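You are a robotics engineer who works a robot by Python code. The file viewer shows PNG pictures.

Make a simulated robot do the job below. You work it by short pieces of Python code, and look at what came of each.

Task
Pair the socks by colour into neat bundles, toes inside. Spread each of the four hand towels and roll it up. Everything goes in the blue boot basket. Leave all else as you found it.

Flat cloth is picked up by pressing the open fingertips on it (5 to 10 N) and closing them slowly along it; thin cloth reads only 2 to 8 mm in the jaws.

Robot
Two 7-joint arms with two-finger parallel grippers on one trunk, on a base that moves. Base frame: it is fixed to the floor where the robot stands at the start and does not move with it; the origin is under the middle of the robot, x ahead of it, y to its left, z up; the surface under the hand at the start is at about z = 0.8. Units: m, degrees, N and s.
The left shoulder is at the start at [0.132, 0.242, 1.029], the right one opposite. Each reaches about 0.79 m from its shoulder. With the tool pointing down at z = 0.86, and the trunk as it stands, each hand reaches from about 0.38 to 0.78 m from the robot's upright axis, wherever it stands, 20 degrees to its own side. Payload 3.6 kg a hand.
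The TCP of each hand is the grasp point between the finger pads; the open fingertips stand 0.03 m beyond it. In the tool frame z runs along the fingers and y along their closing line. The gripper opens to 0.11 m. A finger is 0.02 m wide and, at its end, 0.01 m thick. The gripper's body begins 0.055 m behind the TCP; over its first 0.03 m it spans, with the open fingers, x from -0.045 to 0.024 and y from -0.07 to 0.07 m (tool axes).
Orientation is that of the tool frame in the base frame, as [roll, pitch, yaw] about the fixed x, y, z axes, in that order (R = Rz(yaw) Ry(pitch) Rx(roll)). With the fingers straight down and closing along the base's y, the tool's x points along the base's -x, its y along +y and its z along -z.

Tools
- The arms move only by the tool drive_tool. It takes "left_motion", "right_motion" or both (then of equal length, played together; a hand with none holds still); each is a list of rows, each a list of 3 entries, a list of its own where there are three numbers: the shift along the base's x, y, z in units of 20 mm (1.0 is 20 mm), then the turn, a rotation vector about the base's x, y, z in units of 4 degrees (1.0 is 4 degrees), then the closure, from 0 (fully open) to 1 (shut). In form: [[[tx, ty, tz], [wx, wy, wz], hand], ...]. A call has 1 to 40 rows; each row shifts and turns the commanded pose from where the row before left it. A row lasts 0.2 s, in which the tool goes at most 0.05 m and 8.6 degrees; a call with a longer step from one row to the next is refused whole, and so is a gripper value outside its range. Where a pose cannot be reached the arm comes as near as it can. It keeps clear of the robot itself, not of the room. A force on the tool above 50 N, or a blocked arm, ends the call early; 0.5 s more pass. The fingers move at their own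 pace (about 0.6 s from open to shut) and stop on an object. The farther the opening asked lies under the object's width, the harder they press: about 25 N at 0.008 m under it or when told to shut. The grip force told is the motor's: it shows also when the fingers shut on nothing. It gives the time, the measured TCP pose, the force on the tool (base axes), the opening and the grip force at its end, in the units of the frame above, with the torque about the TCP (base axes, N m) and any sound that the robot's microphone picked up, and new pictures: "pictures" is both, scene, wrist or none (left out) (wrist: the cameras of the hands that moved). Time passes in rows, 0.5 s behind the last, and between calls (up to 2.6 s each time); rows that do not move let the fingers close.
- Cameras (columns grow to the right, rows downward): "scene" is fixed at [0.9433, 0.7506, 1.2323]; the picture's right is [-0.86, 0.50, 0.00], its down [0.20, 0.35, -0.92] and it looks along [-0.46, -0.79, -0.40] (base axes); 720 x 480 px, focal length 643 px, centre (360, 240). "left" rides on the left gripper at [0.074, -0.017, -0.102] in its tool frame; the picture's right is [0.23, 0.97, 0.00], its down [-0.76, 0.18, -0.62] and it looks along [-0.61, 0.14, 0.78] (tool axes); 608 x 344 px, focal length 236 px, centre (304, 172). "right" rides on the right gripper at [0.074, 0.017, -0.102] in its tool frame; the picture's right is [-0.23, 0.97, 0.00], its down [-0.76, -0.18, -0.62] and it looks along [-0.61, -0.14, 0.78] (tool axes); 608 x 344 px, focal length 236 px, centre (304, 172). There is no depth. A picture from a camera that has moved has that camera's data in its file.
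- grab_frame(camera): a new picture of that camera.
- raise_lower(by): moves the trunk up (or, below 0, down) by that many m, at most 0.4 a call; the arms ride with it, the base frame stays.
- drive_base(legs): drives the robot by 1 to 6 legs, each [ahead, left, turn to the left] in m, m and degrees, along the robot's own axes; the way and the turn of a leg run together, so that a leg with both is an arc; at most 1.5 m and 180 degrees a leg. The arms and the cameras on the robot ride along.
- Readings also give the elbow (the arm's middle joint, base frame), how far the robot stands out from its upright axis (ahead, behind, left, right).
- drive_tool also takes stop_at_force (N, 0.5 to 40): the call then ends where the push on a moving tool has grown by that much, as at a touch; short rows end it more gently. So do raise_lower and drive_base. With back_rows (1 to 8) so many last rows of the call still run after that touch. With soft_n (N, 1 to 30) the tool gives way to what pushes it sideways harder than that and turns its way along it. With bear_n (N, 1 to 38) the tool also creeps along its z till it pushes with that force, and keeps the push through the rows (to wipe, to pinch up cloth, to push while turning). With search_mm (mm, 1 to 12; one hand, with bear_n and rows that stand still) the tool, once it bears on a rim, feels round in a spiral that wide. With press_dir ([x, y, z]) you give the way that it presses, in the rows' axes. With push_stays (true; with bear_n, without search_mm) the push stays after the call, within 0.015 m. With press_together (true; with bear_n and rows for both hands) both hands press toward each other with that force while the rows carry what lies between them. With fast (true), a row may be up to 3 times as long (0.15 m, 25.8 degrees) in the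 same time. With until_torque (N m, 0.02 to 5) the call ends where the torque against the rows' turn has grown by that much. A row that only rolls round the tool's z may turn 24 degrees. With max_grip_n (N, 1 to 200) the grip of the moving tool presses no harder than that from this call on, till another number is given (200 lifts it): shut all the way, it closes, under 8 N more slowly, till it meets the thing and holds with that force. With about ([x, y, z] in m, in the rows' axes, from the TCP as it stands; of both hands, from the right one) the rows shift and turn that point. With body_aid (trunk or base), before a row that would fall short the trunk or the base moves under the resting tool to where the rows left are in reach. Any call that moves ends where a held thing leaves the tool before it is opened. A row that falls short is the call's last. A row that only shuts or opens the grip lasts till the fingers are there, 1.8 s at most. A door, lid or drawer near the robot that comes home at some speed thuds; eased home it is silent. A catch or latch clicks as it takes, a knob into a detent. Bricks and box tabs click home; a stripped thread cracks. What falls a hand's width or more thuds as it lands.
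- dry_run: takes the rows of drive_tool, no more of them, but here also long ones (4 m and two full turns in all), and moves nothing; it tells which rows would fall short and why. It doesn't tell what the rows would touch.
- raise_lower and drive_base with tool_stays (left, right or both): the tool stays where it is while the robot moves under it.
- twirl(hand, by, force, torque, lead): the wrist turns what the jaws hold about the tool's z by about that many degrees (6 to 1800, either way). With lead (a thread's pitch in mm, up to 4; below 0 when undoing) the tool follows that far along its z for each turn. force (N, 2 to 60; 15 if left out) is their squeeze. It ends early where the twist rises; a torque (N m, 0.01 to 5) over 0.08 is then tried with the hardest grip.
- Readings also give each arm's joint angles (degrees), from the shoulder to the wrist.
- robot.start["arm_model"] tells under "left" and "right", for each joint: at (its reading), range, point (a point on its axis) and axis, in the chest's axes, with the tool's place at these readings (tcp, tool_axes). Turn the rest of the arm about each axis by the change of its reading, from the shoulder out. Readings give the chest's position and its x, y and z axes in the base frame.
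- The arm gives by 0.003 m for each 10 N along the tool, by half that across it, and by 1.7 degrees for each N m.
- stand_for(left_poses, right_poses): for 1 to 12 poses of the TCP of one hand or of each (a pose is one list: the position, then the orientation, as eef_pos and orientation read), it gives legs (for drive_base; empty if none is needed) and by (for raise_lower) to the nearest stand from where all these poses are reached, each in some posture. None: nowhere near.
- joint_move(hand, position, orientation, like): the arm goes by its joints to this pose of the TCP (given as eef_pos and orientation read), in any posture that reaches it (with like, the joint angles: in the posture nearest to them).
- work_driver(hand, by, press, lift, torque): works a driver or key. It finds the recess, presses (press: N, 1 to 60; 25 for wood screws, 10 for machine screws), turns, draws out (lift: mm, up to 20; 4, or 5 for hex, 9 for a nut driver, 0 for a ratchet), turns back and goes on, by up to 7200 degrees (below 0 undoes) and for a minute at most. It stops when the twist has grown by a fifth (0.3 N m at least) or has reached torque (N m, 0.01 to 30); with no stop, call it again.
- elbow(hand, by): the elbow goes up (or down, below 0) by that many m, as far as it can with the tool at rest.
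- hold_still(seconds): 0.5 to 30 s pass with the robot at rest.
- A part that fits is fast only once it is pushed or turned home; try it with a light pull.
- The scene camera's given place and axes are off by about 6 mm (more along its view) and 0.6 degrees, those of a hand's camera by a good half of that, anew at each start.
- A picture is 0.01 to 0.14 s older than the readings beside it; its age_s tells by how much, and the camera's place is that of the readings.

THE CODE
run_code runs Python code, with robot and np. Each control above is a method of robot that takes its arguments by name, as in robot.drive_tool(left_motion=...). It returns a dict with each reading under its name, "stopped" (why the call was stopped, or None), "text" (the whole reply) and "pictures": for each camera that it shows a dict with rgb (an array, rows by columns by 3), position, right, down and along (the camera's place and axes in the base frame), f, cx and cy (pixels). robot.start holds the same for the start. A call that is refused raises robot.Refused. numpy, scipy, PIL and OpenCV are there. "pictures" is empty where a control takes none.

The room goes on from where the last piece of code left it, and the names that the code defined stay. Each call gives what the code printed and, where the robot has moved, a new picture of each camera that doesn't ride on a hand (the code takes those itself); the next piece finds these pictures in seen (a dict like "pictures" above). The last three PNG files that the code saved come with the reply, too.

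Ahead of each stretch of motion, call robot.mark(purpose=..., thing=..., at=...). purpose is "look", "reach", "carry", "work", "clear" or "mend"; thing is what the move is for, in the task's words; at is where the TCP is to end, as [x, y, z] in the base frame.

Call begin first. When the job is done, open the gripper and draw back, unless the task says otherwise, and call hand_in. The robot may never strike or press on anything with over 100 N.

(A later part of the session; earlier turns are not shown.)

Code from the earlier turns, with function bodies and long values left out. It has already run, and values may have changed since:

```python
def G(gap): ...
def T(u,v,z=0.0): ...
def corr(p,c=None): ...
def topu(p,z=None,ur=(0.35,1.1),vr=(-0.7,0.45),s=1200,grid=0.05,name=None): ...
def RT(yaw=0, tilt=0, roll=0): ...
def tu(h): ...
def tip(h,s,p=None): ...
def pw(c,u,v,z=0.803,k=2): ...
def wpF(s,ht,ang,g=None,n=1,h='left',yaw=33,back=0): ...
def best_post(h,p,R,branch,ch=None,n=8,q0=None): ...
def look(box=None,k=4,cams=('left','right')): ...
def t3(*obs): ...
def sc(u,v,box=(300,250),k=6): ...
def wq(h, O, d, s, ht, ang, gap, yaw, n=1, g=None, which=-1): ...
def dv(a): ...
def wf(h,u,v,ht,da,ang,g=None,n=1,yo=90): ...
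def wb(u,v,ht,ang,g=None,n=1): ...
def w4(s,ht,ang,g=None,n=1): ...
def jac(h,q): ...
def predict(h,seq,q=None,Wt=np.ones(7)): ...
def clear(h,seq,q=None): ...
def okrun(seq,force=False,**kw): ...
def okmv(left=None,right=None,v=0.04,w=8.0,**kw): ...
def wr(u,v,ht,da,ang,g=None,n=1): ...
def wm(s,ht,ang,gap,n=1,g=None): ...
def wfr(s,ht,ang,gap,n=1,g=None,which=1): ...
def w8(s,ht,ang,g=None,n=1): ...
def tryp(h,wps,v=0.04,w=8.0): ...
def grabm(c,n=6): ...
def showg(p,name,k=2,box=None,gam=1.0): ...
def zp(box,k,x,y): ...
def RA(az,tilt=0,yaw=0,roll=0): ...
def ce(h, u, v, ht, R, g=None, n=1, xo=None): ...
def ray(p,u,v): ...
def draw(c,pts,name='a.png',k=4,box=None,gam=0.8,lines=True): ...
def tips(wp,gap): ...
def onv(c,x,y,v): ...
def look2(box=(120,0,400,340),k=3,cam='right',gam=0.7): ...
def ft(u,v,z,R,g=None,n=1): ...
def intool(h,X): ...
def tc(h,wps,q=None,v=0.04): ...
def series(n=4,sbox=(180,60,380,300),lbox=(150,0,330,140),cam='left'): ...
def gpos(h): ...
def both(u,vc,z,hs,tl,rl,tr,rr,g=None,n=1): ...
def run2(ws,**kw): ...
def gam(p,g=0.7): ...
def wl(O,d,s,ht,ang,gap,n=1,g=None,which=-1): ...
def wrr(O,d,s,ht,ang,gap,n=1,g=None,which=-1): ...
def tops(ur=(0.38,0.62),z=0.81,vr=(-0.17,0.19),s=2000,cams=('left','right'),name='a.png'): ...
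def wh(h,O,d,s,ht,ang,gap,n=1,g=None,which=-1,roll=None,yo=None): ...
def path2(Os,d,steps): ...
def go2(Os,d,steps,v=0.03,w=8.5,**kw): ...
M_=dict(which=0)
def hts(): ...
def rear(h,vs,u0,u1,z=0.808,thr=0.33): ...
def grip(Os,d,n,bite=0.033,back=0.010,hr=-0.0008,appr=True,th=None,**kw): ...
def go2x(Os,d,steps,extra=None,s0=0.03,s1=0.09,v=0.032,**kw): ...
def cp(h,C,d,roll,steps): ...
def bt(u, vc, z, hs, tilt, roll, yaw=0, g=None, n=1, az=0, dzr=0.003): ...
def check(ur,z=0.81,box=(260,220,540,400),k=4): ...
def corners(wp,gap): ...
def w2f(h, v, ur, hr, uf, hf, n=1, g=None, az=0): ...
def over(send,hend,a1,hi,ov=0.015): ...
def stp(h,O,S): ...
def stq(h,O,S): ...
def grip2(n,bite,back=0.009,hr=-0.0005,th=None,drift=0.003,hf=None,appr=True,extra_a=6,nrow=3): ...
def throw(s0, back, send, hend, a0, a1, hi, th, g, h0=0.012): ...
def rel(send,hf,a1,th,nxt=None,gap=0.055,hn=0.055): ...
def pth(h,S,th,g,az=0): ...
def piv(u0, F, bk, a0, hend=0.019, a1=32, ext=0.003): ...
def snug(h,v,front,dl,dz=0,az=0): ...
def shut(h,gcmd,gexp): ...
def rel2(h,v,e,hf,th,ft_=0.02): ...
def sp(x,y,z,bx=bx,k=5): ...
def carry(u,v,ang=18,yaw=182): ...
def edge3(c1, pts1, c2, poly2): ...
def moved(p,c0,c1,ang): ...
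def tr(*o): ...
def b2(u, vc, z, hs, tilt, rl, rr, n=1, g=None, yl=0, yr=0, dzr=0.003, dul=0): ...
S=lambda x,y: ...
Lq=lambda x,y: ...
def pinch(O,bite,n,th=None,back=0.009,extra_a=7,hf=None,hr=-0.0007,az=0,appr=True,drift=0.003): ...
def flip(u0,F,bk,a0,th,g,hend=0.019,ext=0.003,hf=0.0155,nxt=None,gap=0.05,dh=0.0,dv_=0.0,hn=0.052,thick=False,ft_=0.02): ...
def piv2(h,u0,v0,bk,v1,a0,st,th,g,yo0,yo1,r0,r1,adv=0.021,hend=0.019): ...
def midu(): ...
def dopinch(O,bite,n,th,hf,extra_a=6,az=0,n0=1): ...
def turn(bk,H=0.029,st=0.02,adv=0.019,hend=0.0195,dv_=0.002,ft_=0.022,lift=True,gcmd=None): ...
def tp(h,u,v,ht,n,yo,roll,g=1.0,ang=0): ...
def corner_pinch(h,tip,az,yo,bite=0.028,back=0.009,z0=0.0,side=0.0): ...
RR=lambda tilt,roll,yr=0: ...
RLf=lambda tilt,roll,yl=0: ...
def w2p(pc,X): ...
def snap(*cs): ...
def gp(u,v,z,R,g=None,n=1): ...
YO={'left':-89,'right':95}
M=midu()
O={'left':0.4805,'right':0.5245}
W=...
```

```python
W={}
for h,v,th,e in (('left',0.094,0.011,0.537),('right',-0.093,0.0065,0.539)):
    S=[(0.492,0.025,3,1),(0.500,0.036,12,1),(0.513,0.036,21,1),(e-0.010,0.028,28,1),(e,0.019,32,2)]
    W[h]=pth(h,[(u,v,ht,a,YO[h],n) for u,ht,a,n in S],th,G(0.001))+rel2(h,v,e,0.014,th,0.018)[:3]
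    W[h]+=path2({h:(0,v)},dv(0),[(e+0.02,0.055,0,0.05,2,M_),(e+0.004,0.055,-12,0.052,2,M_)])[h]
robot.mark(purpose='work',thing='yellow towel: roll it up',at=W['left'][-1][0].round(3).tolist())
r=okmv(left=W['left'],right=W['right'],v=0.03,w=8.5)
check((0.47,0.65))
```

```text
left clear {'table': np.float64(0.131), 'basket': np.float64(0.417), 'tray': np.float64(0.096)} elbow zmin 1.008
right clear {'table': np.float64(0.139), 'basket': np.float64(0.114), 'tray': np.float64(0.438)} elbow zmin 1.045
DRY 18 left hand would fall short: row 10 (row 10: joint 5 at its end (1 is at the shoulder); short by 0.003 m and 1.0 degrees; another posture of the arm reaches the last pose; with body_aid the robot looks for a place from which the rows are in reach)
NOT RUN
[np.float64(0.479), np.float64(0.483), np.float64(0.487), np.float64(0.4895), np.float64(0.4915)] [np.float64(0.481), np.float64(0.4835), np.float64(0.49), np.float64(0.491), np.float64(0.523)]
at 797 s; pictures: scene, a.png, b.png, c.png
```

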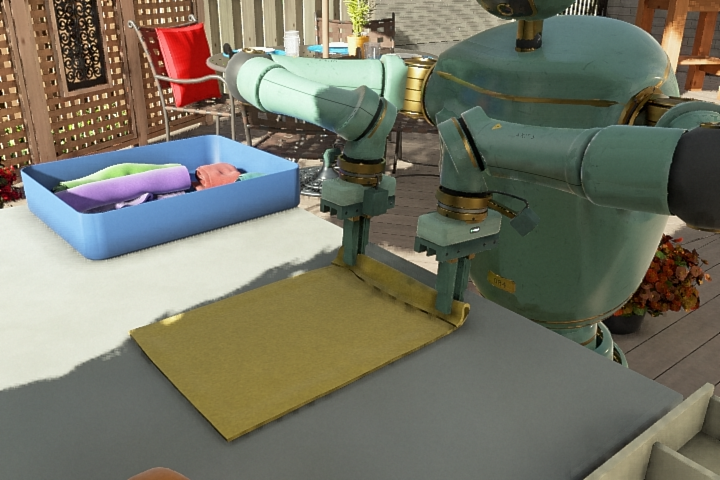

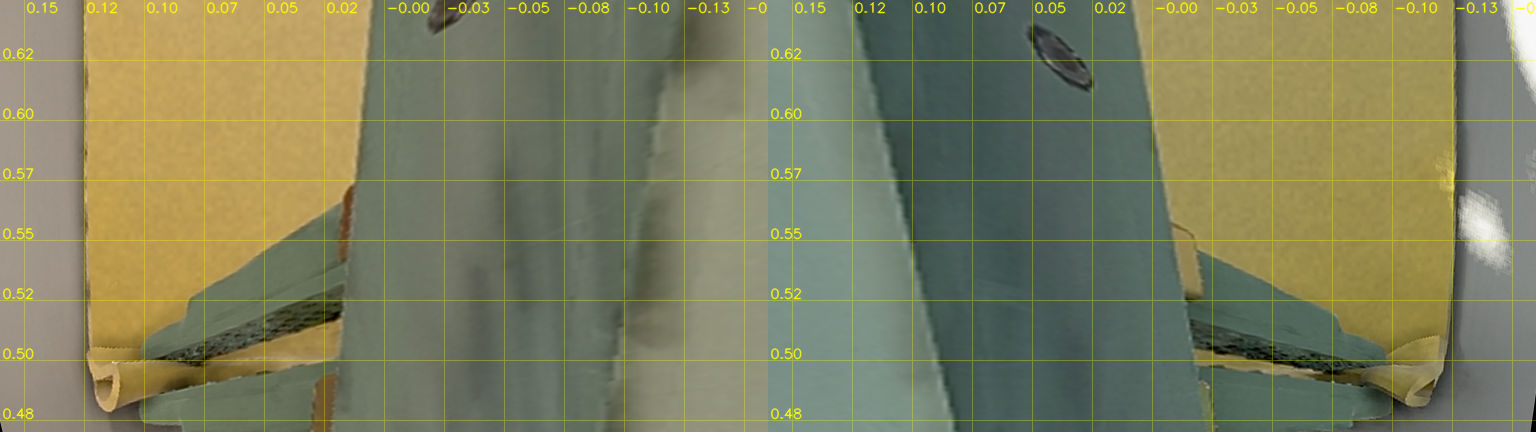

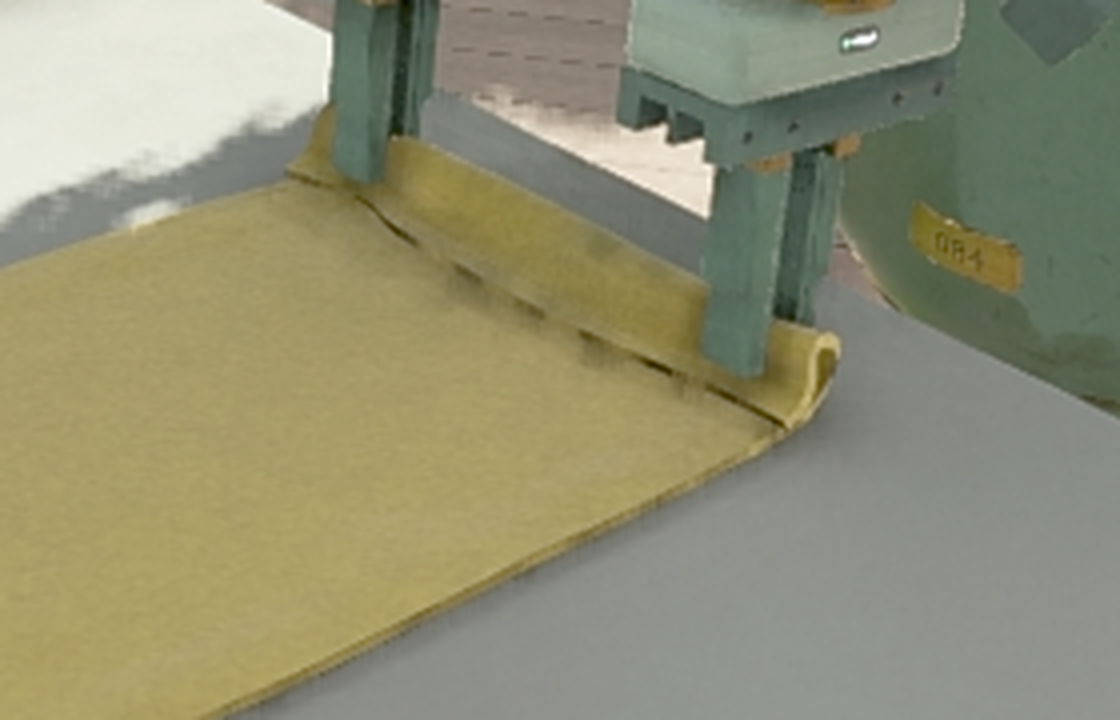

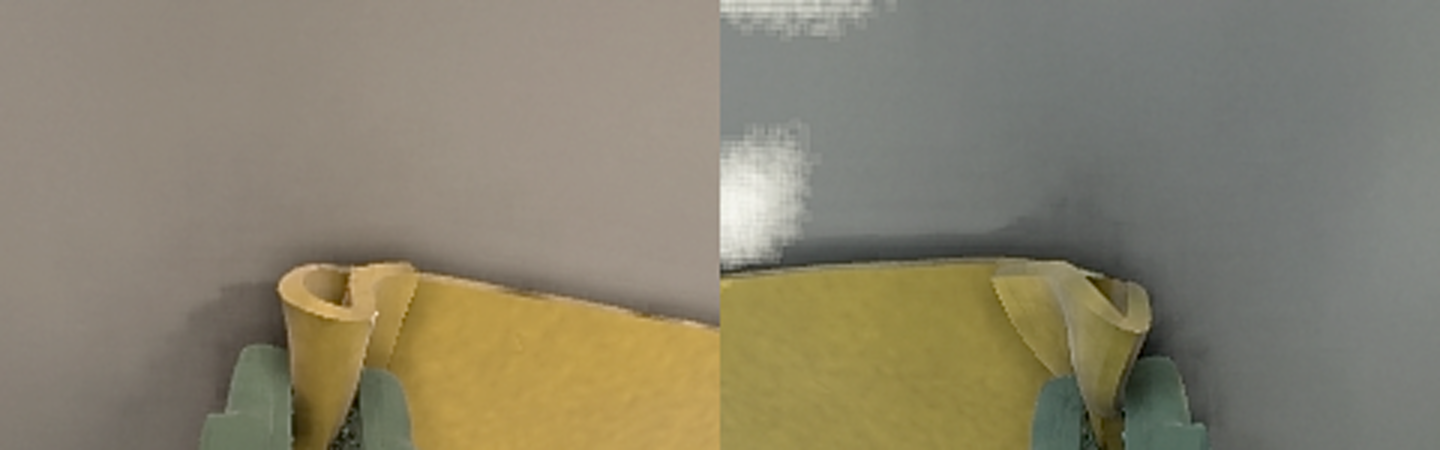

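```python
def rel3(h,v,e,H=0.027,f=0.018,nxt=0.004,gap=0.052):
    return [w2f(h,v,e-0.003,H-0.003,e+0.024,0.0085,2),w2f(h,v,e+0.007,H,e+0.044,0.010,2),w2f(h,v,e+f,H+0.001,e+f+0.042,0.013,1),w2f(h,v,e+f+0.002,H+0.017,e+f+0.050,H+0.009,1)]+path2({h:(0,v)},dv(0),[(e+nxt,H+0.028,-12,gap,3,M_)])[h]
W={}
for h,v,th,e in (('left',0.094,0.011,0.537),('right',-0.093,0.0065,0.539)):
    S=[(0.492,0.025,3,1),(0.500,0.036,12,1),(0.513,0.036,21,1),(e-0.010,0.028,28,1),(e,0.019,32,2)]
    W[h]=pth(h,[(u,v,ht,a,YO[h],n) for u,ht,a,n in S],th,G(0.001))+rel3(h,v,e)
r=okmv(left=W['left'],right=W['right'],v=0.03,w=8.5)
if r: check((0.47,0.65))
```

```text
left clear {'table': np.float64(0.147), 'basket': np.float64(0.422), 'tray': np.float64(0.135)} elbow zmin 1.049
right clear {'table': np.float64(0.15), 'basket': np.float64(0.114), 'tray': np.float64(0.441)} elbow zmin 1.046
DRY 18 every row is in reach
t=801.1 stopped=None
 left: [0.5148, 0.1729, 0.8858] [168.4, 0.5, 99.5] F=[-0.3, 0.0, -0.5] gap=0.0521 gf=0.0 q=[122.7, 34.7, -95.5, 126.3, 121.4, -102.9, 34.9]
 right: [0.5448, -0.0116, 0.888] [-167.9, -0.9, -76.7] F=[0.0, -0.3, 0.4] gap=0.0519 gf=0.1 q=[122.7, 29.2, -95.0, 123.1, -123.1, 103.3, 146.4]
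 left joints allow a turn about the tool's z of: [240.0, -180.0] | right joints allow a turn about the tool's z of: [50.0, -330.0]
[np.float64(0.509), np.float64(0.5085), np.float64(0.5085), np.float64(0.522), np.float64(0.523)] [np.float64(0.5135), np.float64(0.512), np.float64(0.511), np.float64(0.523), np.float64(0.523)]
at 801 s; pictures: scene, a.png, b.png, c.png
```

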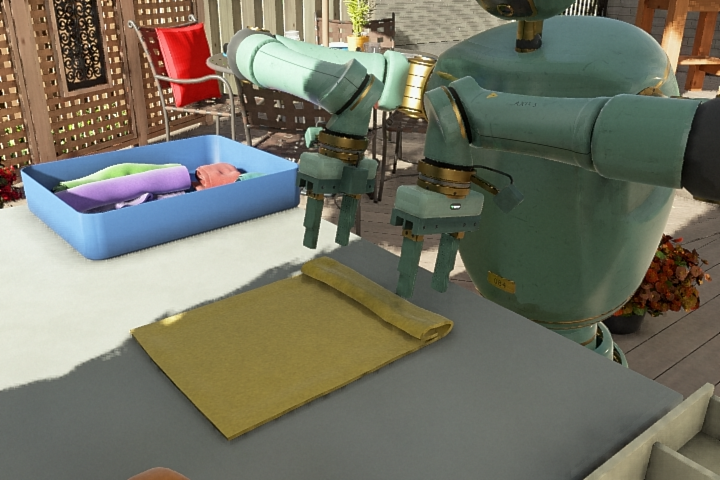

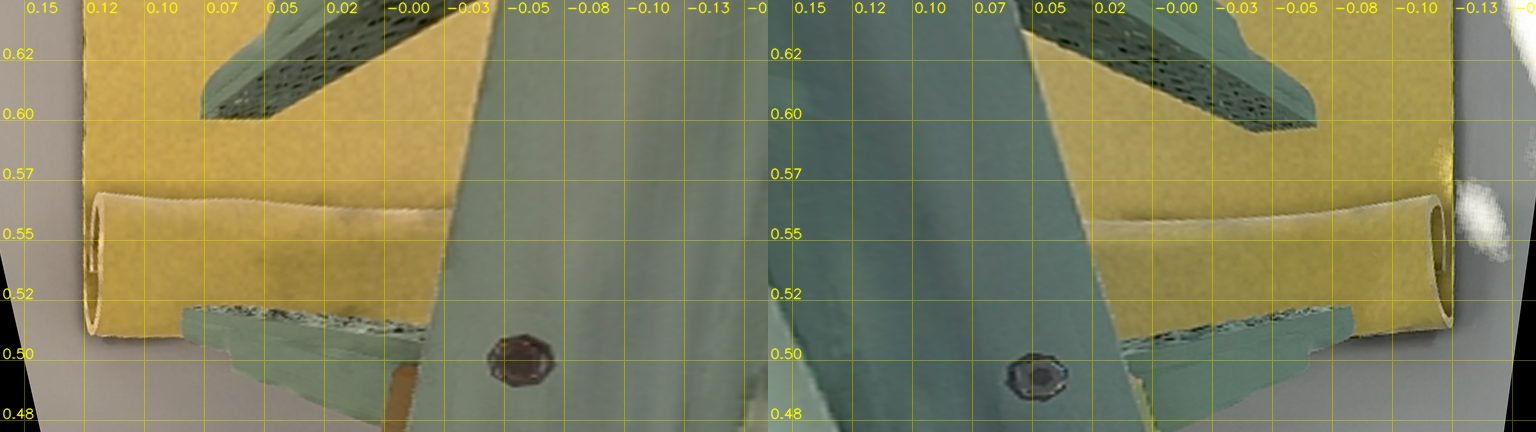

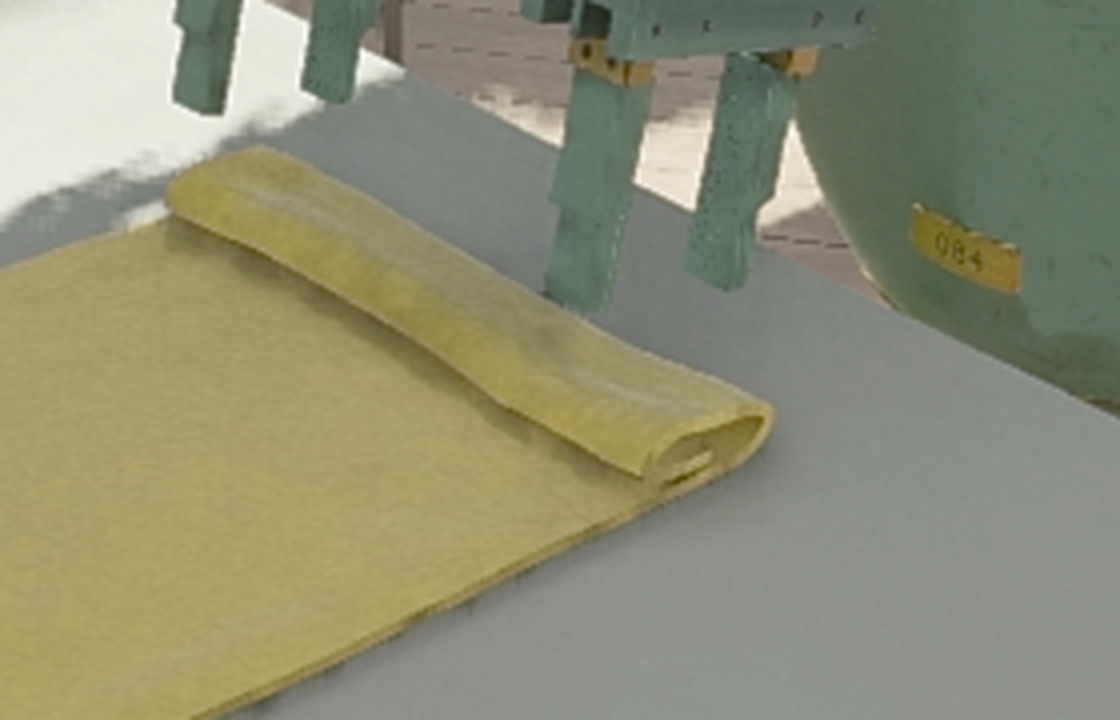

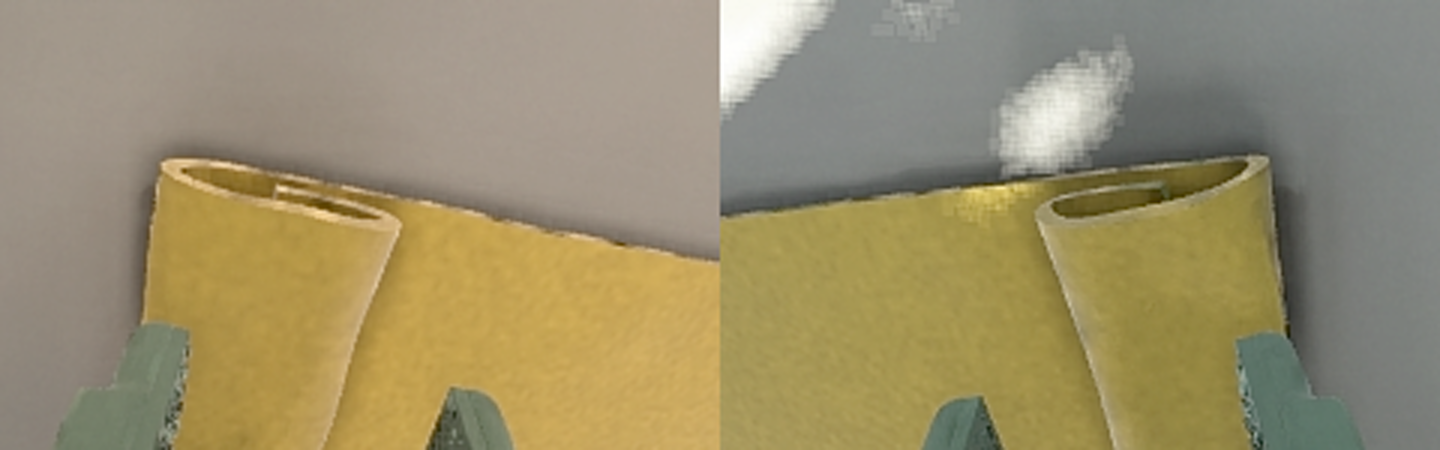

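```python
VV={'left':0.093,'right':-0.092}
print(dopinch({'left':0.509,'right':0.511},{'left':0.042,'right':0.040},3,0.012,0.0068))
check((0.47,0.65))
```

```text
left clear {'table': np.float64(0.158), 'basket': np.float64(0.425), 'tray': np.float64(0.133)} elbow zmin 1.056
right clear {'table': np.float64(0.162), 'basket': np.float64(0.118), 'tray': np.float64(0.444)} elbow zmin 1.062
DRY 12 every row is in reach
t=804.5 stopped=None
 left: [0.5146, 0.1707, 0.8371] [164.9, 0.2, 99.8] F=[0.9, -0.4, 5.1] gap=0.0086 gf=12.8 q=[115.6, 33.9, -98.5, 128.9, 108.3, -101.8, 39.4]
 right: [0.5416, -0.0111, 0.841] [-165.0, -1.0, -76.4] F=[-0.4, -0.8, 5.6] gap=0.009 gf=15.3 q=[117.4, 28.8, -99.2, 126.3, -132.4, 99.9, 152.4]
 left joints allow a turn about the tool's z of: [240.0, -140.0] | right joints allow a turn about the tool's z of: [40.0, -340.0]
left rear [0.538  0.0918 0.006 ] front [0.5463 0.092  0.0083]
right rear [ 0.5373 -0.0922  0.0069] front [ 0.546  -0.0914  0.0092]
[0.0086, 0.009]
[np.float64(0.5345), np.float64(0.5355), np.float64(0.5415), np.float64(0.5445), np.float64(0.5465)] [np.float64(0.533), np.float64(0.5385), np.float64(0.5385), np.float64(0.54), np.float64(0.541)]
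at 804 s; pictures: scene, a.png, b.png, c.png
```

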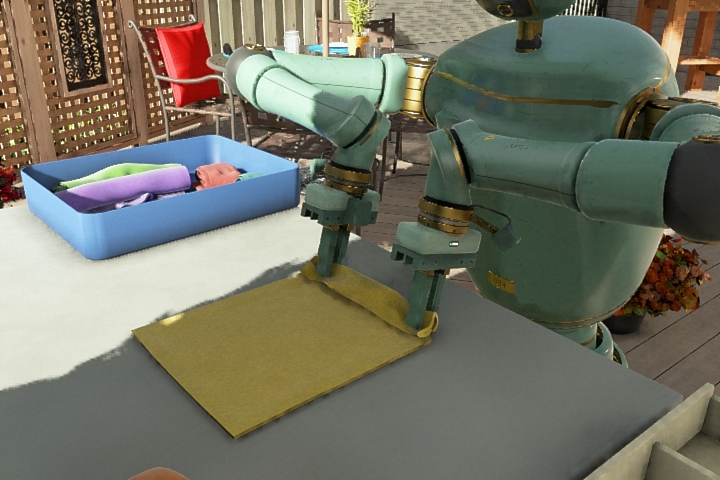

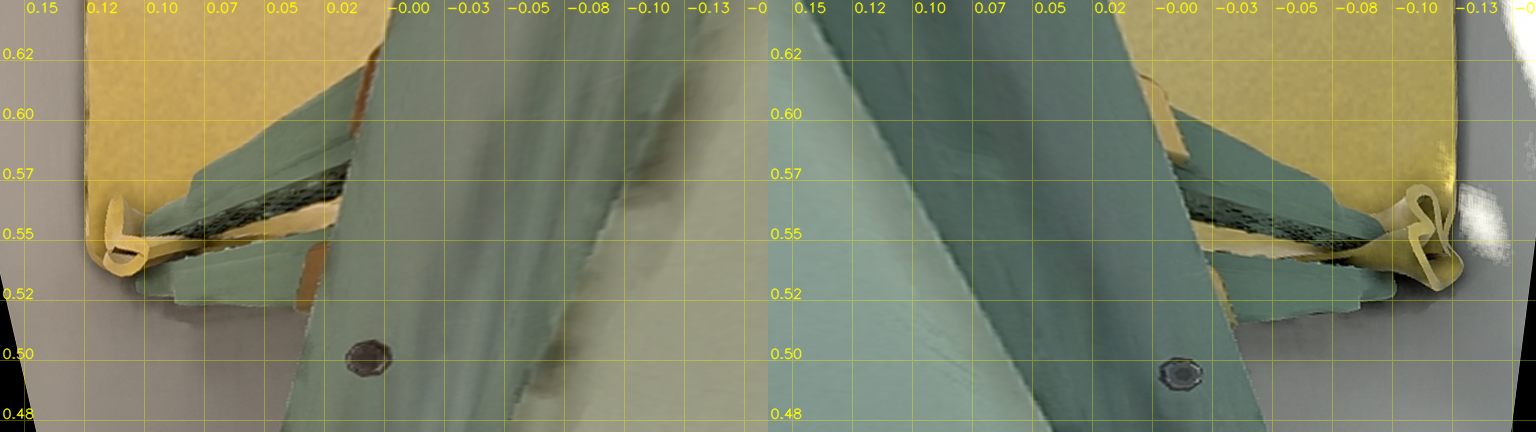

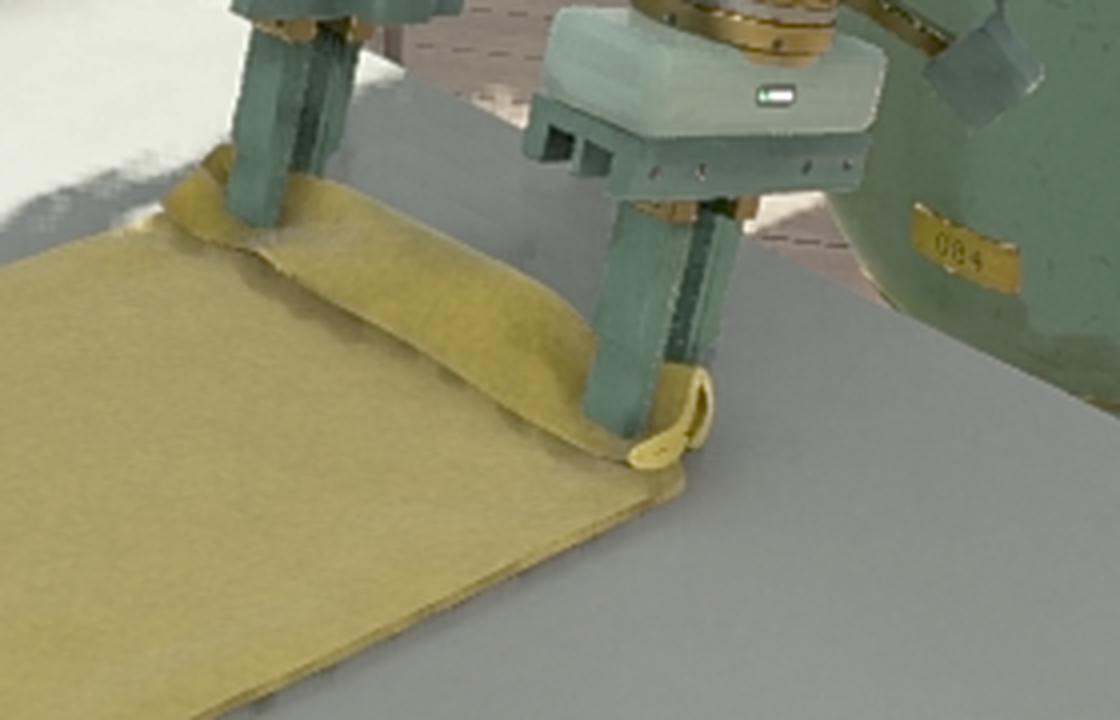

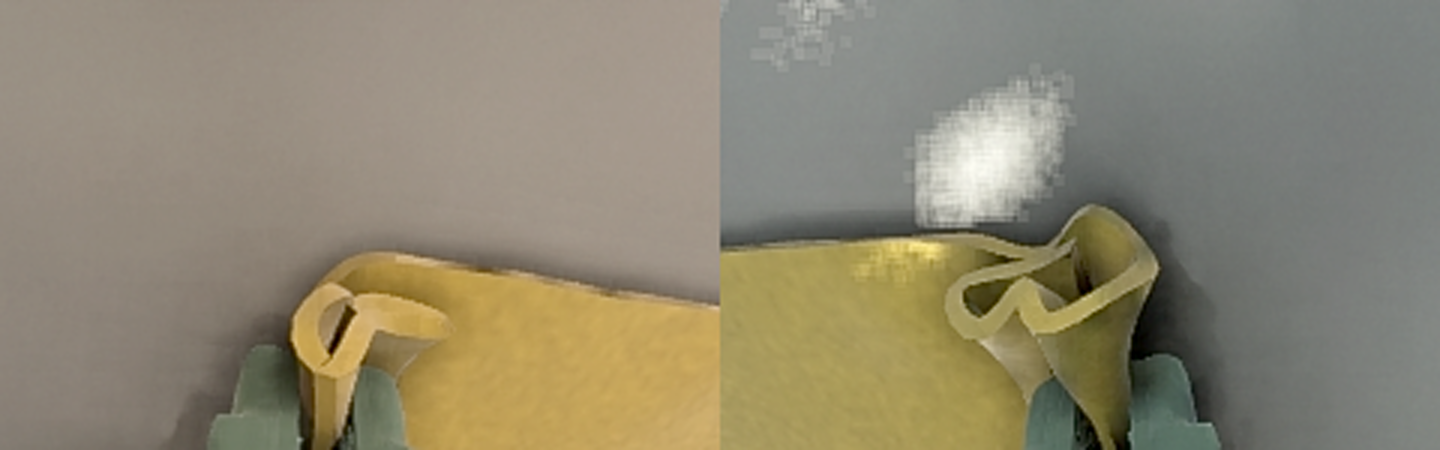

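```python
def flip3(F,bk,ext=0.008,hend=0.0195,H=0.028,f=0.018,nxt=0.004,dh=0.002,dv_=0.0,gap=0.054):
    M=midu(); W={}; D=lambda x,h: x[h] if isinstance(x,dict) else x
    for h,(u0,v0,a0,th) in M.items():
        S=piv(u0,D(F,h),D(bk,h),a0,hend,32,D(ext,h))
        S=[(u,v0+D(dv_,h)*(i+1)/len(S),ht+(dh if 0<i<5 else 0),a,YO[h],n) for i,(u,ht,a,n) in enumerate(S)]
        W[h]=pth(h,S,th,G(max(th-0.009,0.001)))+rel3(h,S[-1][1],S[-1][0],H,f,nxt,gap)
    return okmv(left=W['left'],right=W['right'],v=0.03,w=8.5)
r=flip3({'left':0.567,'right':0.566},0.04,ext=0.008,dv_={'left':0.001,'right':-0.001})
if r: check((0.47,0.65))
```

```text
left clear {'table': np.float64(0.147), 'basket': np.float64(0.421), 'tray': np.float64(0.136)} elbow zmin 1.049
right clear {'table': np.float64(0.15), 'basket': np.float64(0.113), 'tray': np.float64(0.441)} elbow zmin 1.047
DRY 21 every row is in reach
t=809.6 stopped=None
 left: [0.5134, 0.1721, 0.8836] [168.5, 0.2, 99.5] F=[-0.3, -0.1, -0.4] gap=0.0525 gf=0.0 q=[123.3, 34.4, -96.2, 126.6, 121.4, -102.5, 35.3]
 right: [0.5404, -0.0119, 0.8876] [-168.3, -1.1, -76.6] F=[-0.1, -0.4, 0.4] gap=0.0548 gf=0.1 q=[123.4, 29.1, -95.3, 123.8, -122.2, 103.0, 147.1]
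 left joints allow a turn about the tool's z of: [240.0, -180.0] | right joints allow a turn about the tool's z of: [50.0, -330.0]
[np.float64(0.508), np.float64(0.5085), np.float64(0.509), np.float64(0.5195), np.float64(0.52)] [np.float64(0.51), np.float64(0.5095), np.float64(0.509), np.float64(0.5165), np.float64(0.5155)]
at 810 s; pictures: scene, a.png, b.png, c.png
```

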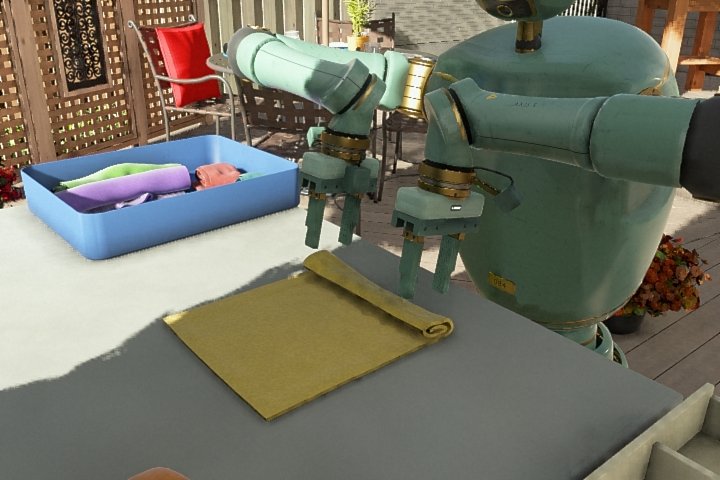

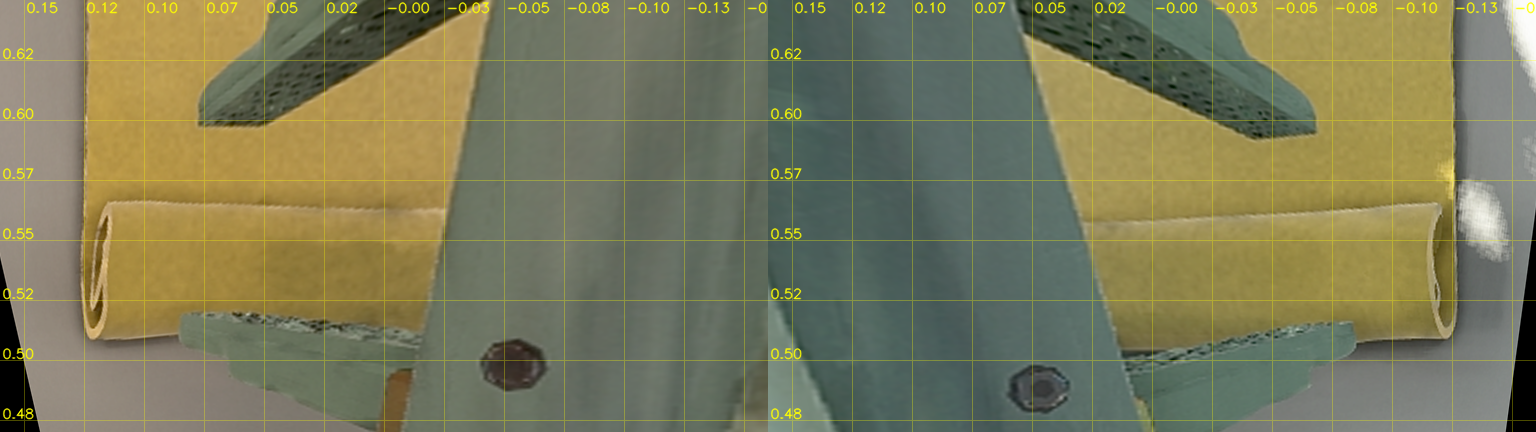

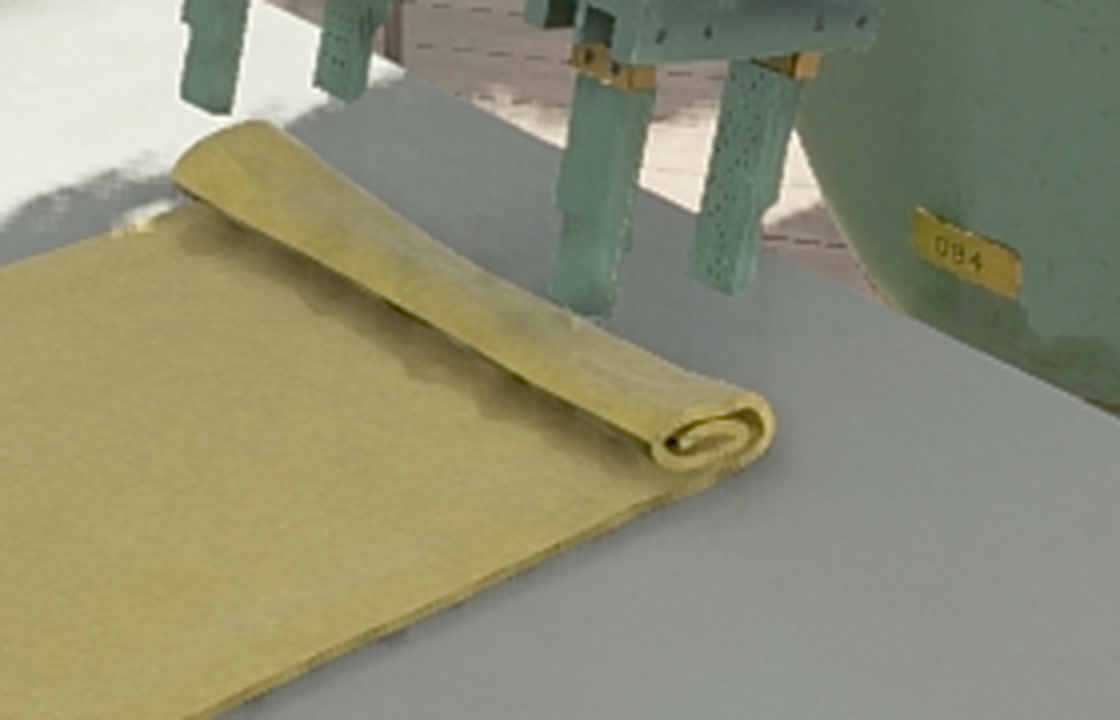

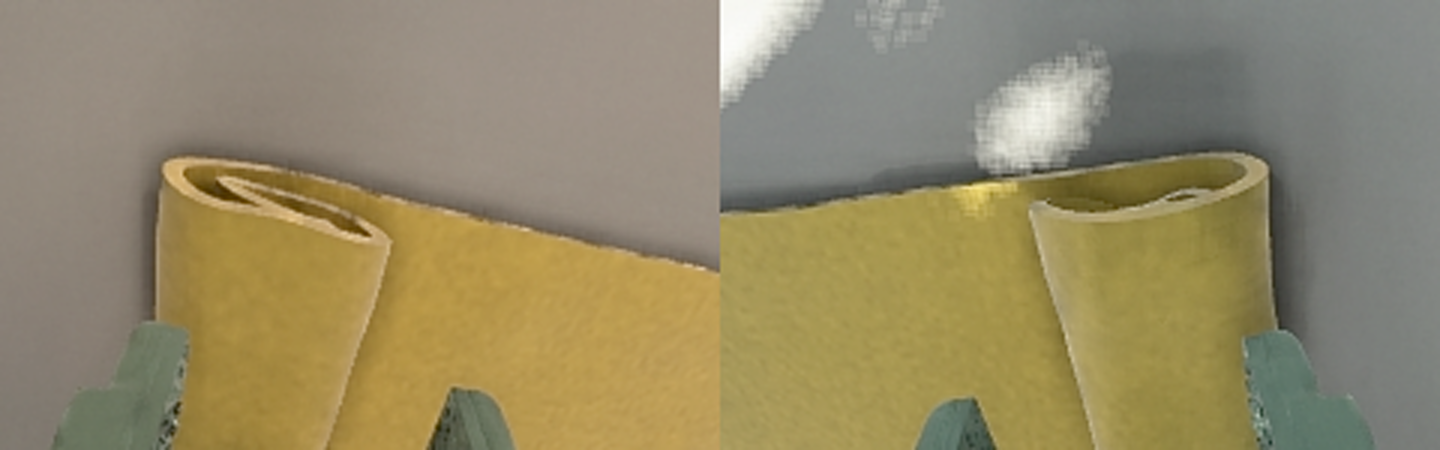

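```python
VV={'left':0.091,'right':-0.090}
print(dopinch({'left':0.509,'right':0.509},{'left':0.040,'right':0.040},4,0.015,0.0103))
check((0.47,0.65))
```

```text
left clear {'table': np.float64(0.156), 'basket': np.float64(0.422), 'tray': np.float64(0.138)} elbow zmin 1.061
right clear {'table': np.float64(0.16), 'basket': np.float64(0.122), 'tray': np.float64(0.441)} elbow zmin 1.068
DRY 11 every row is in reach
t=812.4 stopped=None
 left: [0.508, 0.1692, 0.8384] [160.4, 0.0, 99.5] F=[-0.6, -1.6, 0.8] gap=0.0155 gf=19.1 q=[118.0, 33.1, -101.1, 133.1, 103.8, -101.6, 44.4]
 right: [0.5362, -0.0093, 0.8423] [-161.0, -1.9, -76.5] F=[-1.7, 1.7, 4.8] gap=0.0107 gf=11.3 q=[119.2, 27.4, -101.1, 129.4, -136.4, 100.5, 157.0]
 left joints allow a turn about the tool's z of: [240.0, -130.0] | right joints allow a turn about the tool's z of: [40.0, -360.0]
left rear [0.5304 0.0914 0.0065] front [0.545  0.0916 0.0117]
right rear [ 0.5336 -0.09    0.0082] front [ 0.5436 -0.089   0.0117]
[0.0155, 0.0107]
[np.float64(0.5215), np.float64(0.523), np.float64(0.533), np.float64(0.5355), np.float64(0.536)] [np.float64(0.5305), np.float64(0.534), np.float64(0.535), np.float64(0.5375), np.float64(0.538)]
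at 812 s; pictures: scene, a.png, b.png, c.png
```

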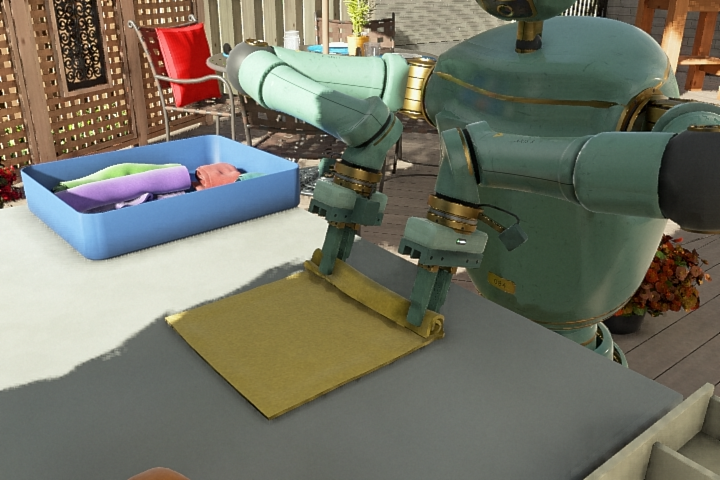

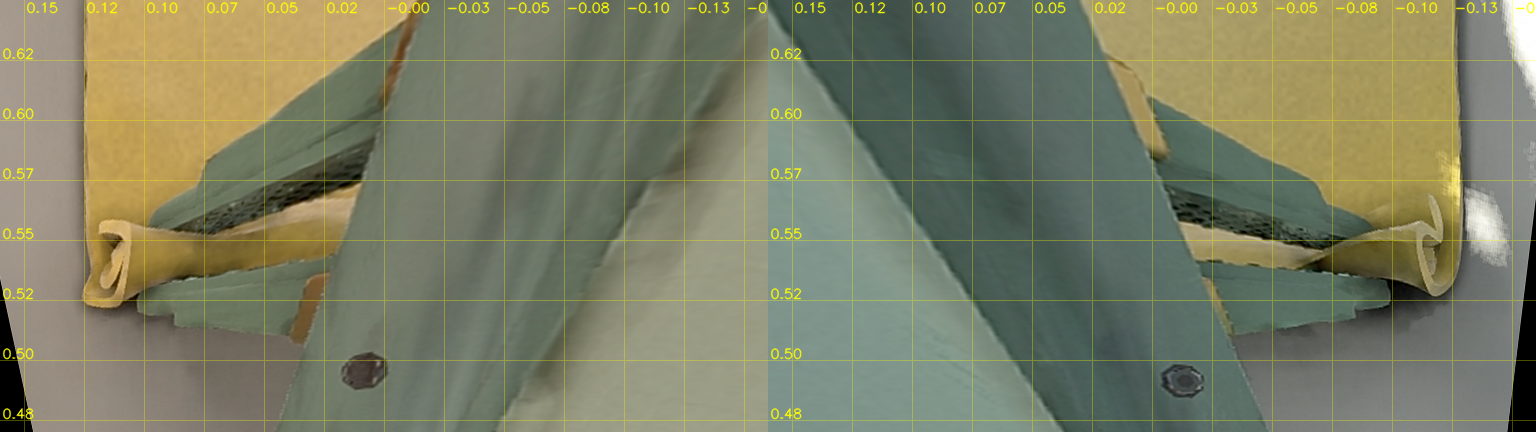

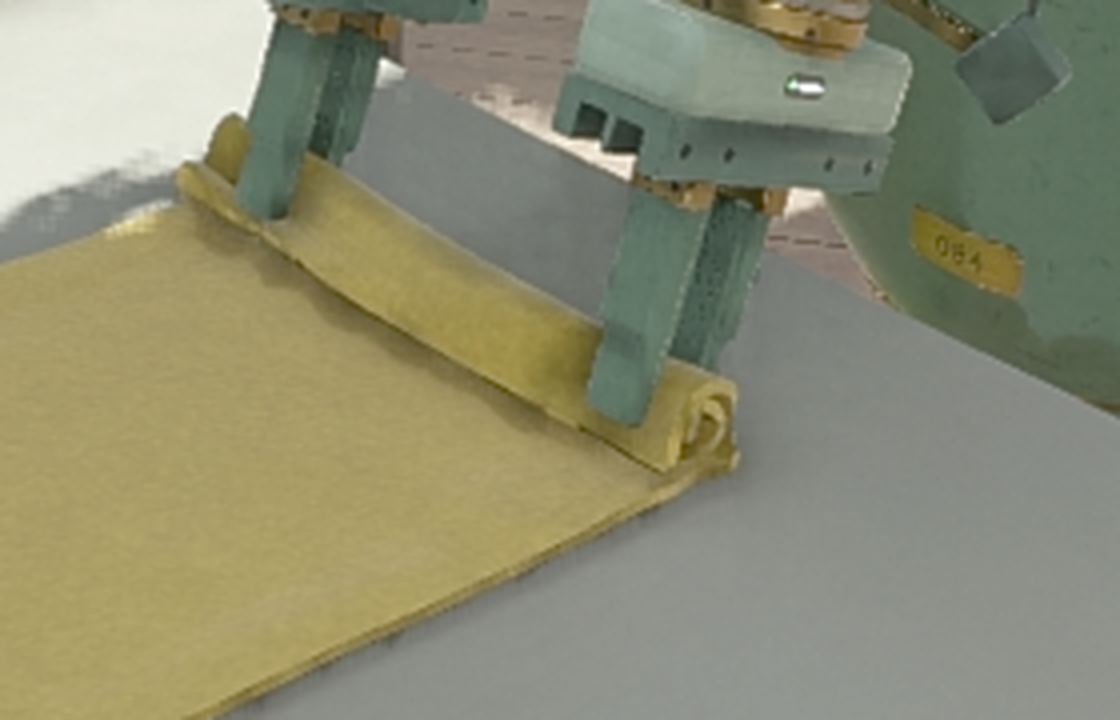

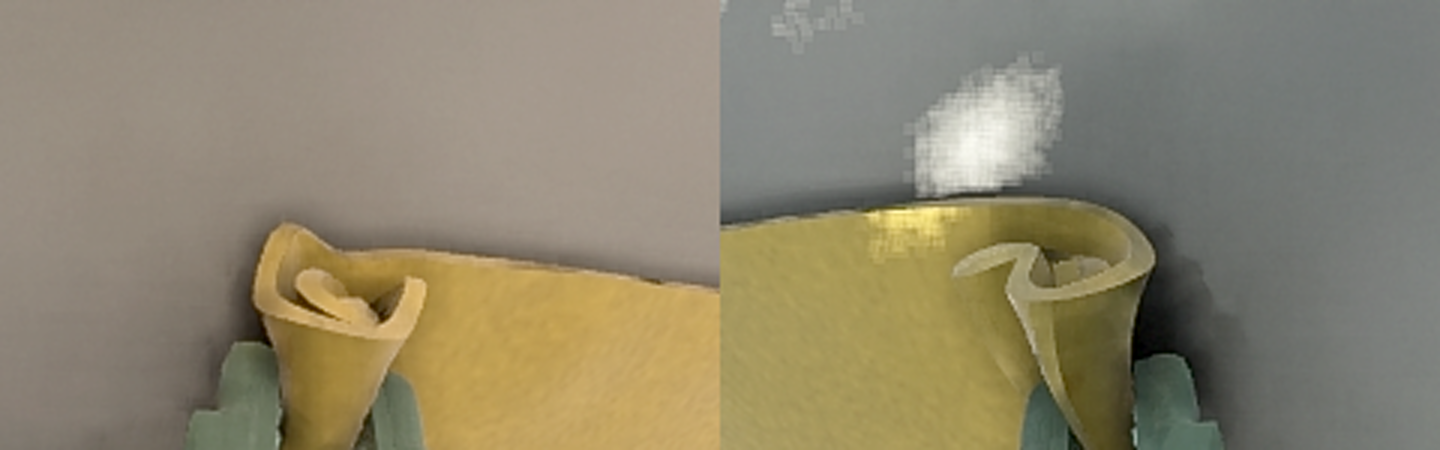

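```python
turn(0.036,H=0.031,st=0.023,adv={'left':0.025,'right':0.028},hend=0.021,dv_=0.0,ft_=0.020)
check((0.47,0.65))
```

```text
left clear {'table': np.float64(0.149), 'basket': np.float64(0.42), 'tray': np.float64(0.14)} elbow zmin 1.054
right clear {'table': np.float64(0.152), 'basket': np.float64(0.114), 'tray': np.float64(0.438)} elbow zmin 1.049
DRY 23 every row is in reach
t=817.9 stopped=None
 left: [0.5257, 0.1747, 0.8884] [168.2, 0.4, 99.7] F=[-0.2, -0.1, -0.4] gap=0.0527 gf=0.1 q=[123.3, 34.5, -96.0, 124.2, 121.5, -102.6, 33.0]
 right: [0.5555, -0.0043, 0.8909] [-168.1, -0.9, -76.8] F=[-0.1, -0.2, 0.4] gap=0.0521 gf=0.0 q=[123.8, 27.9, -96.0, 120.0, -121.4, 102.0, 145.2]
 left joints allow a turn about the tool's z of: [240.0, -180.0] | right joints allow a turn about the tool's z of: [50.0, -320.0]
[np.float64(0.5055), np.float64(0.506), np.float64(0.506), np.float64(0.5055), np.float64(0.506)] [np.float64(0.508), np.float64(0.508), np.float64(0.5085), np.float64(0.508), np.float64(0.5075)]
at 818 s; pictures: scene, a.png, b.png, c.png
```

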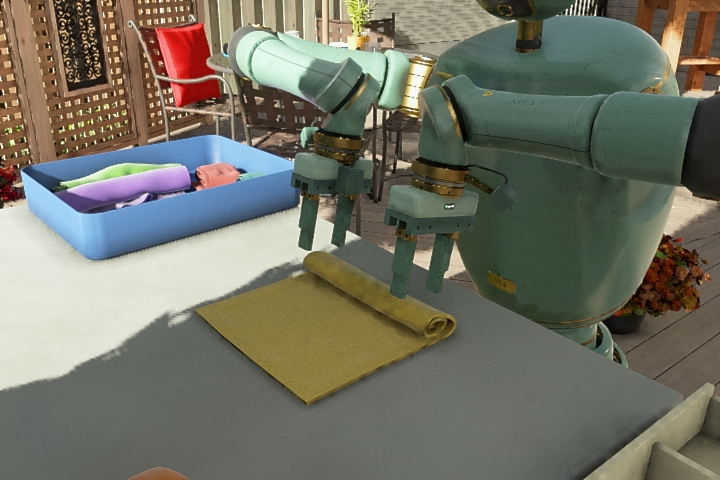

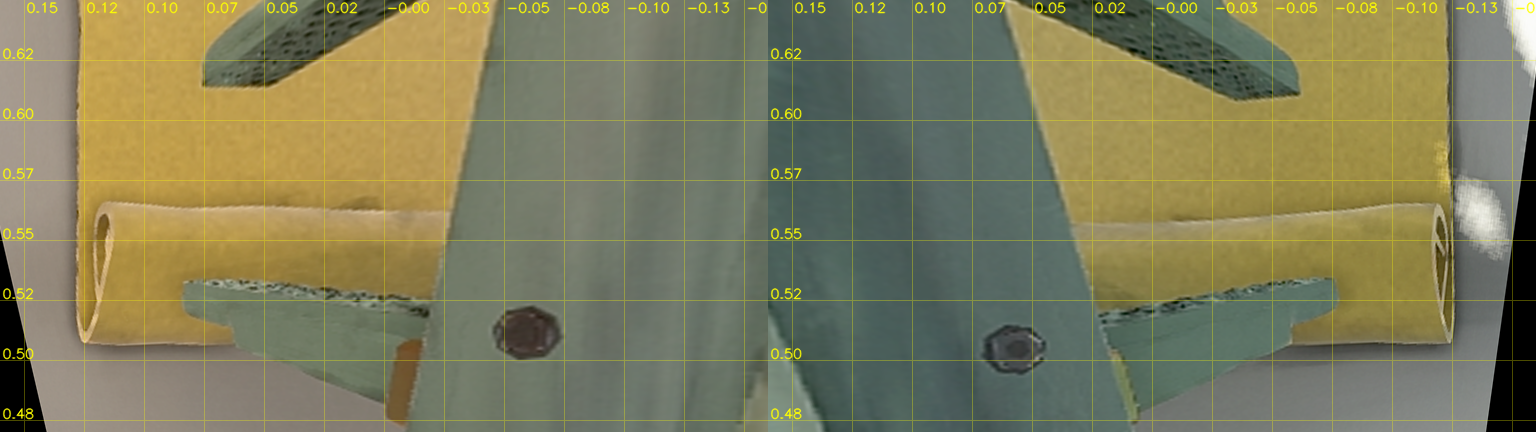

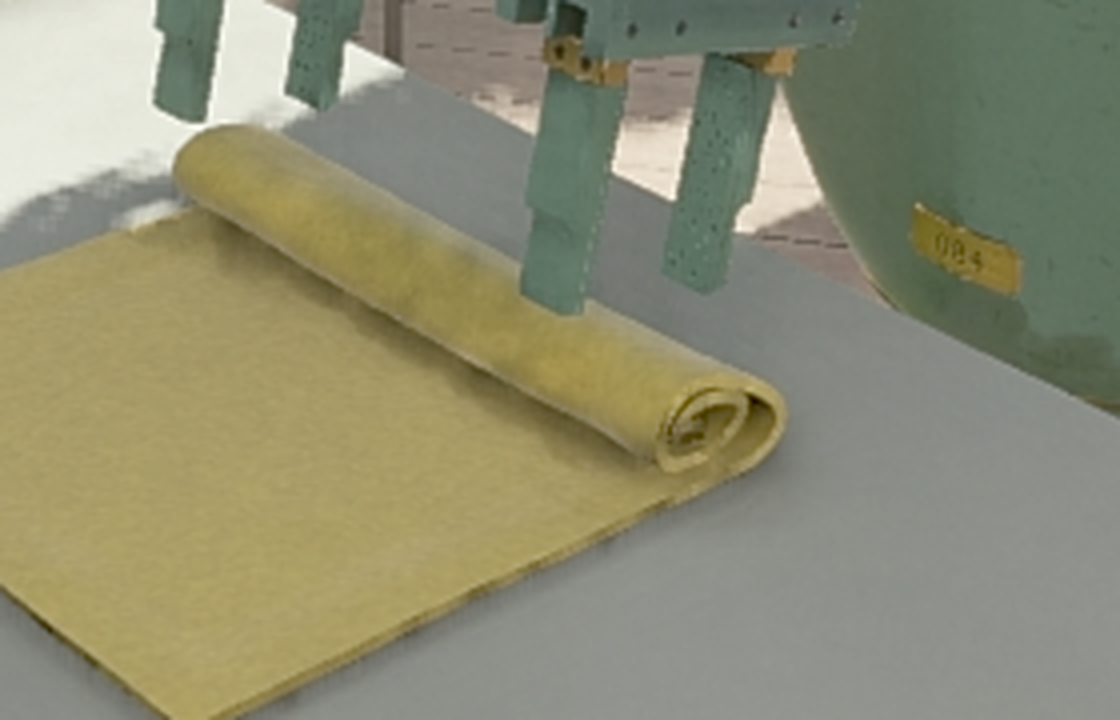

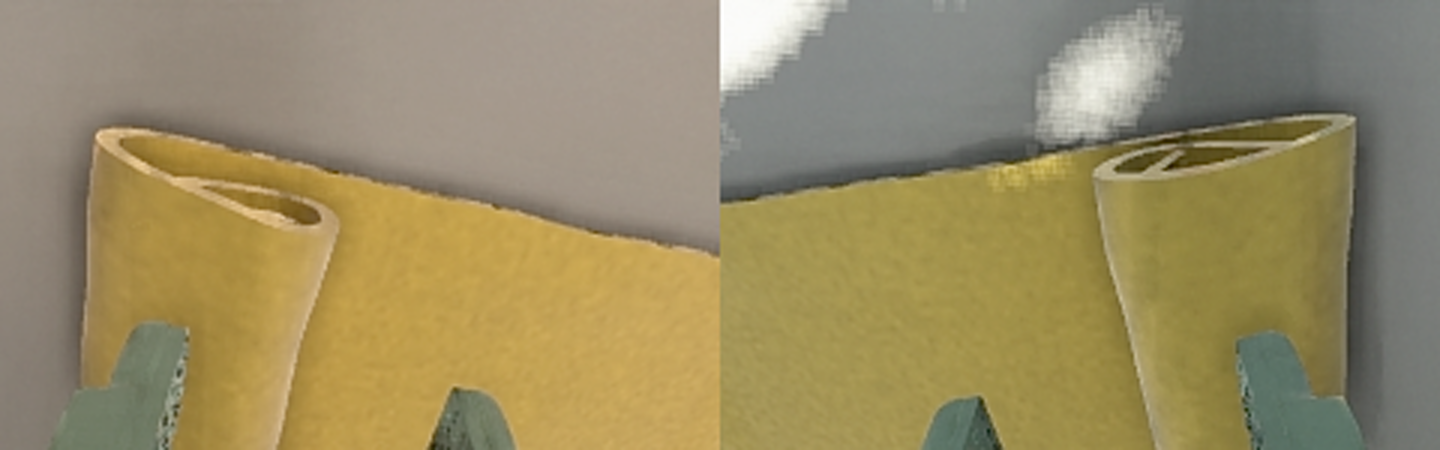

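```python
print(pw('scene',308,403,0.804,k=1).round(3),pw('scene',195,310,0.804,k=1).round(3))
VV={'left':0.091,'right':-0.089}
print(dopinch({'left':0.506,'right':0.508},{'left':0.043,'right':0.042},5,0.017,0.013,n0=2))
check((0.47,0.65))
```

```text
[0.737 0.137 0.804] [ 0.742 -0.121  0.804]
left clear {'table': np.float64(0.155), 'basket': np.float64(0.422), 'tray': np.float64(0.141)} elbow zmin 1.065
right clear {'table': np.float64(0.159), 'basket': np.float64(0.125), 'tray': np.float64(0.44)} elbow zmin 1.073
DRY 12 every row is in reach
t=821.4 stopped=None
 left: [0.5066, 0.1684, 0.8399] [158.3, 0.6, 99.2] F=[-1.0, -1.7, 4.2] gap=0.0137 gf=15.2 q=[118.3, 33.2, -101.8, 134.7, 101.4, -101.4, 46.1]
 right: [0.5347, -0.0087, 0.8438] [-158.7, -1.9, -76.7] F=[-1.2, 0.2, 3.8] gap=0.0137 gf=15.4 q=[120.0, 26.9, -102.1, 130.7, -138.5, 100.3, 159.4]
 left joints allow a turn about the tool's z of: [240.0, -130.0] | right joints allow a turn about the tool's z of: [30.0, -360.0]
left rear [0.5308 0.0905 0.0085] front [0.5435 0.0907 0.0136]
right rear [ 0.532  -0.0892  0.0094] front [ 0.5447 -0.088   0.0144]
[0.0137, 0.0137]
[np.float64(0.5215), np.float64(0.527), np.float64(0.529), np.float64(0.536), np.float64(0.5375)] [np.float64(0.524), np.float64(0.5285), np.float64(0.535), np.float64(0.5355), np.float64(0.537)]
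at 821 s; pictures: scene, a.png, b.png, c.png
```

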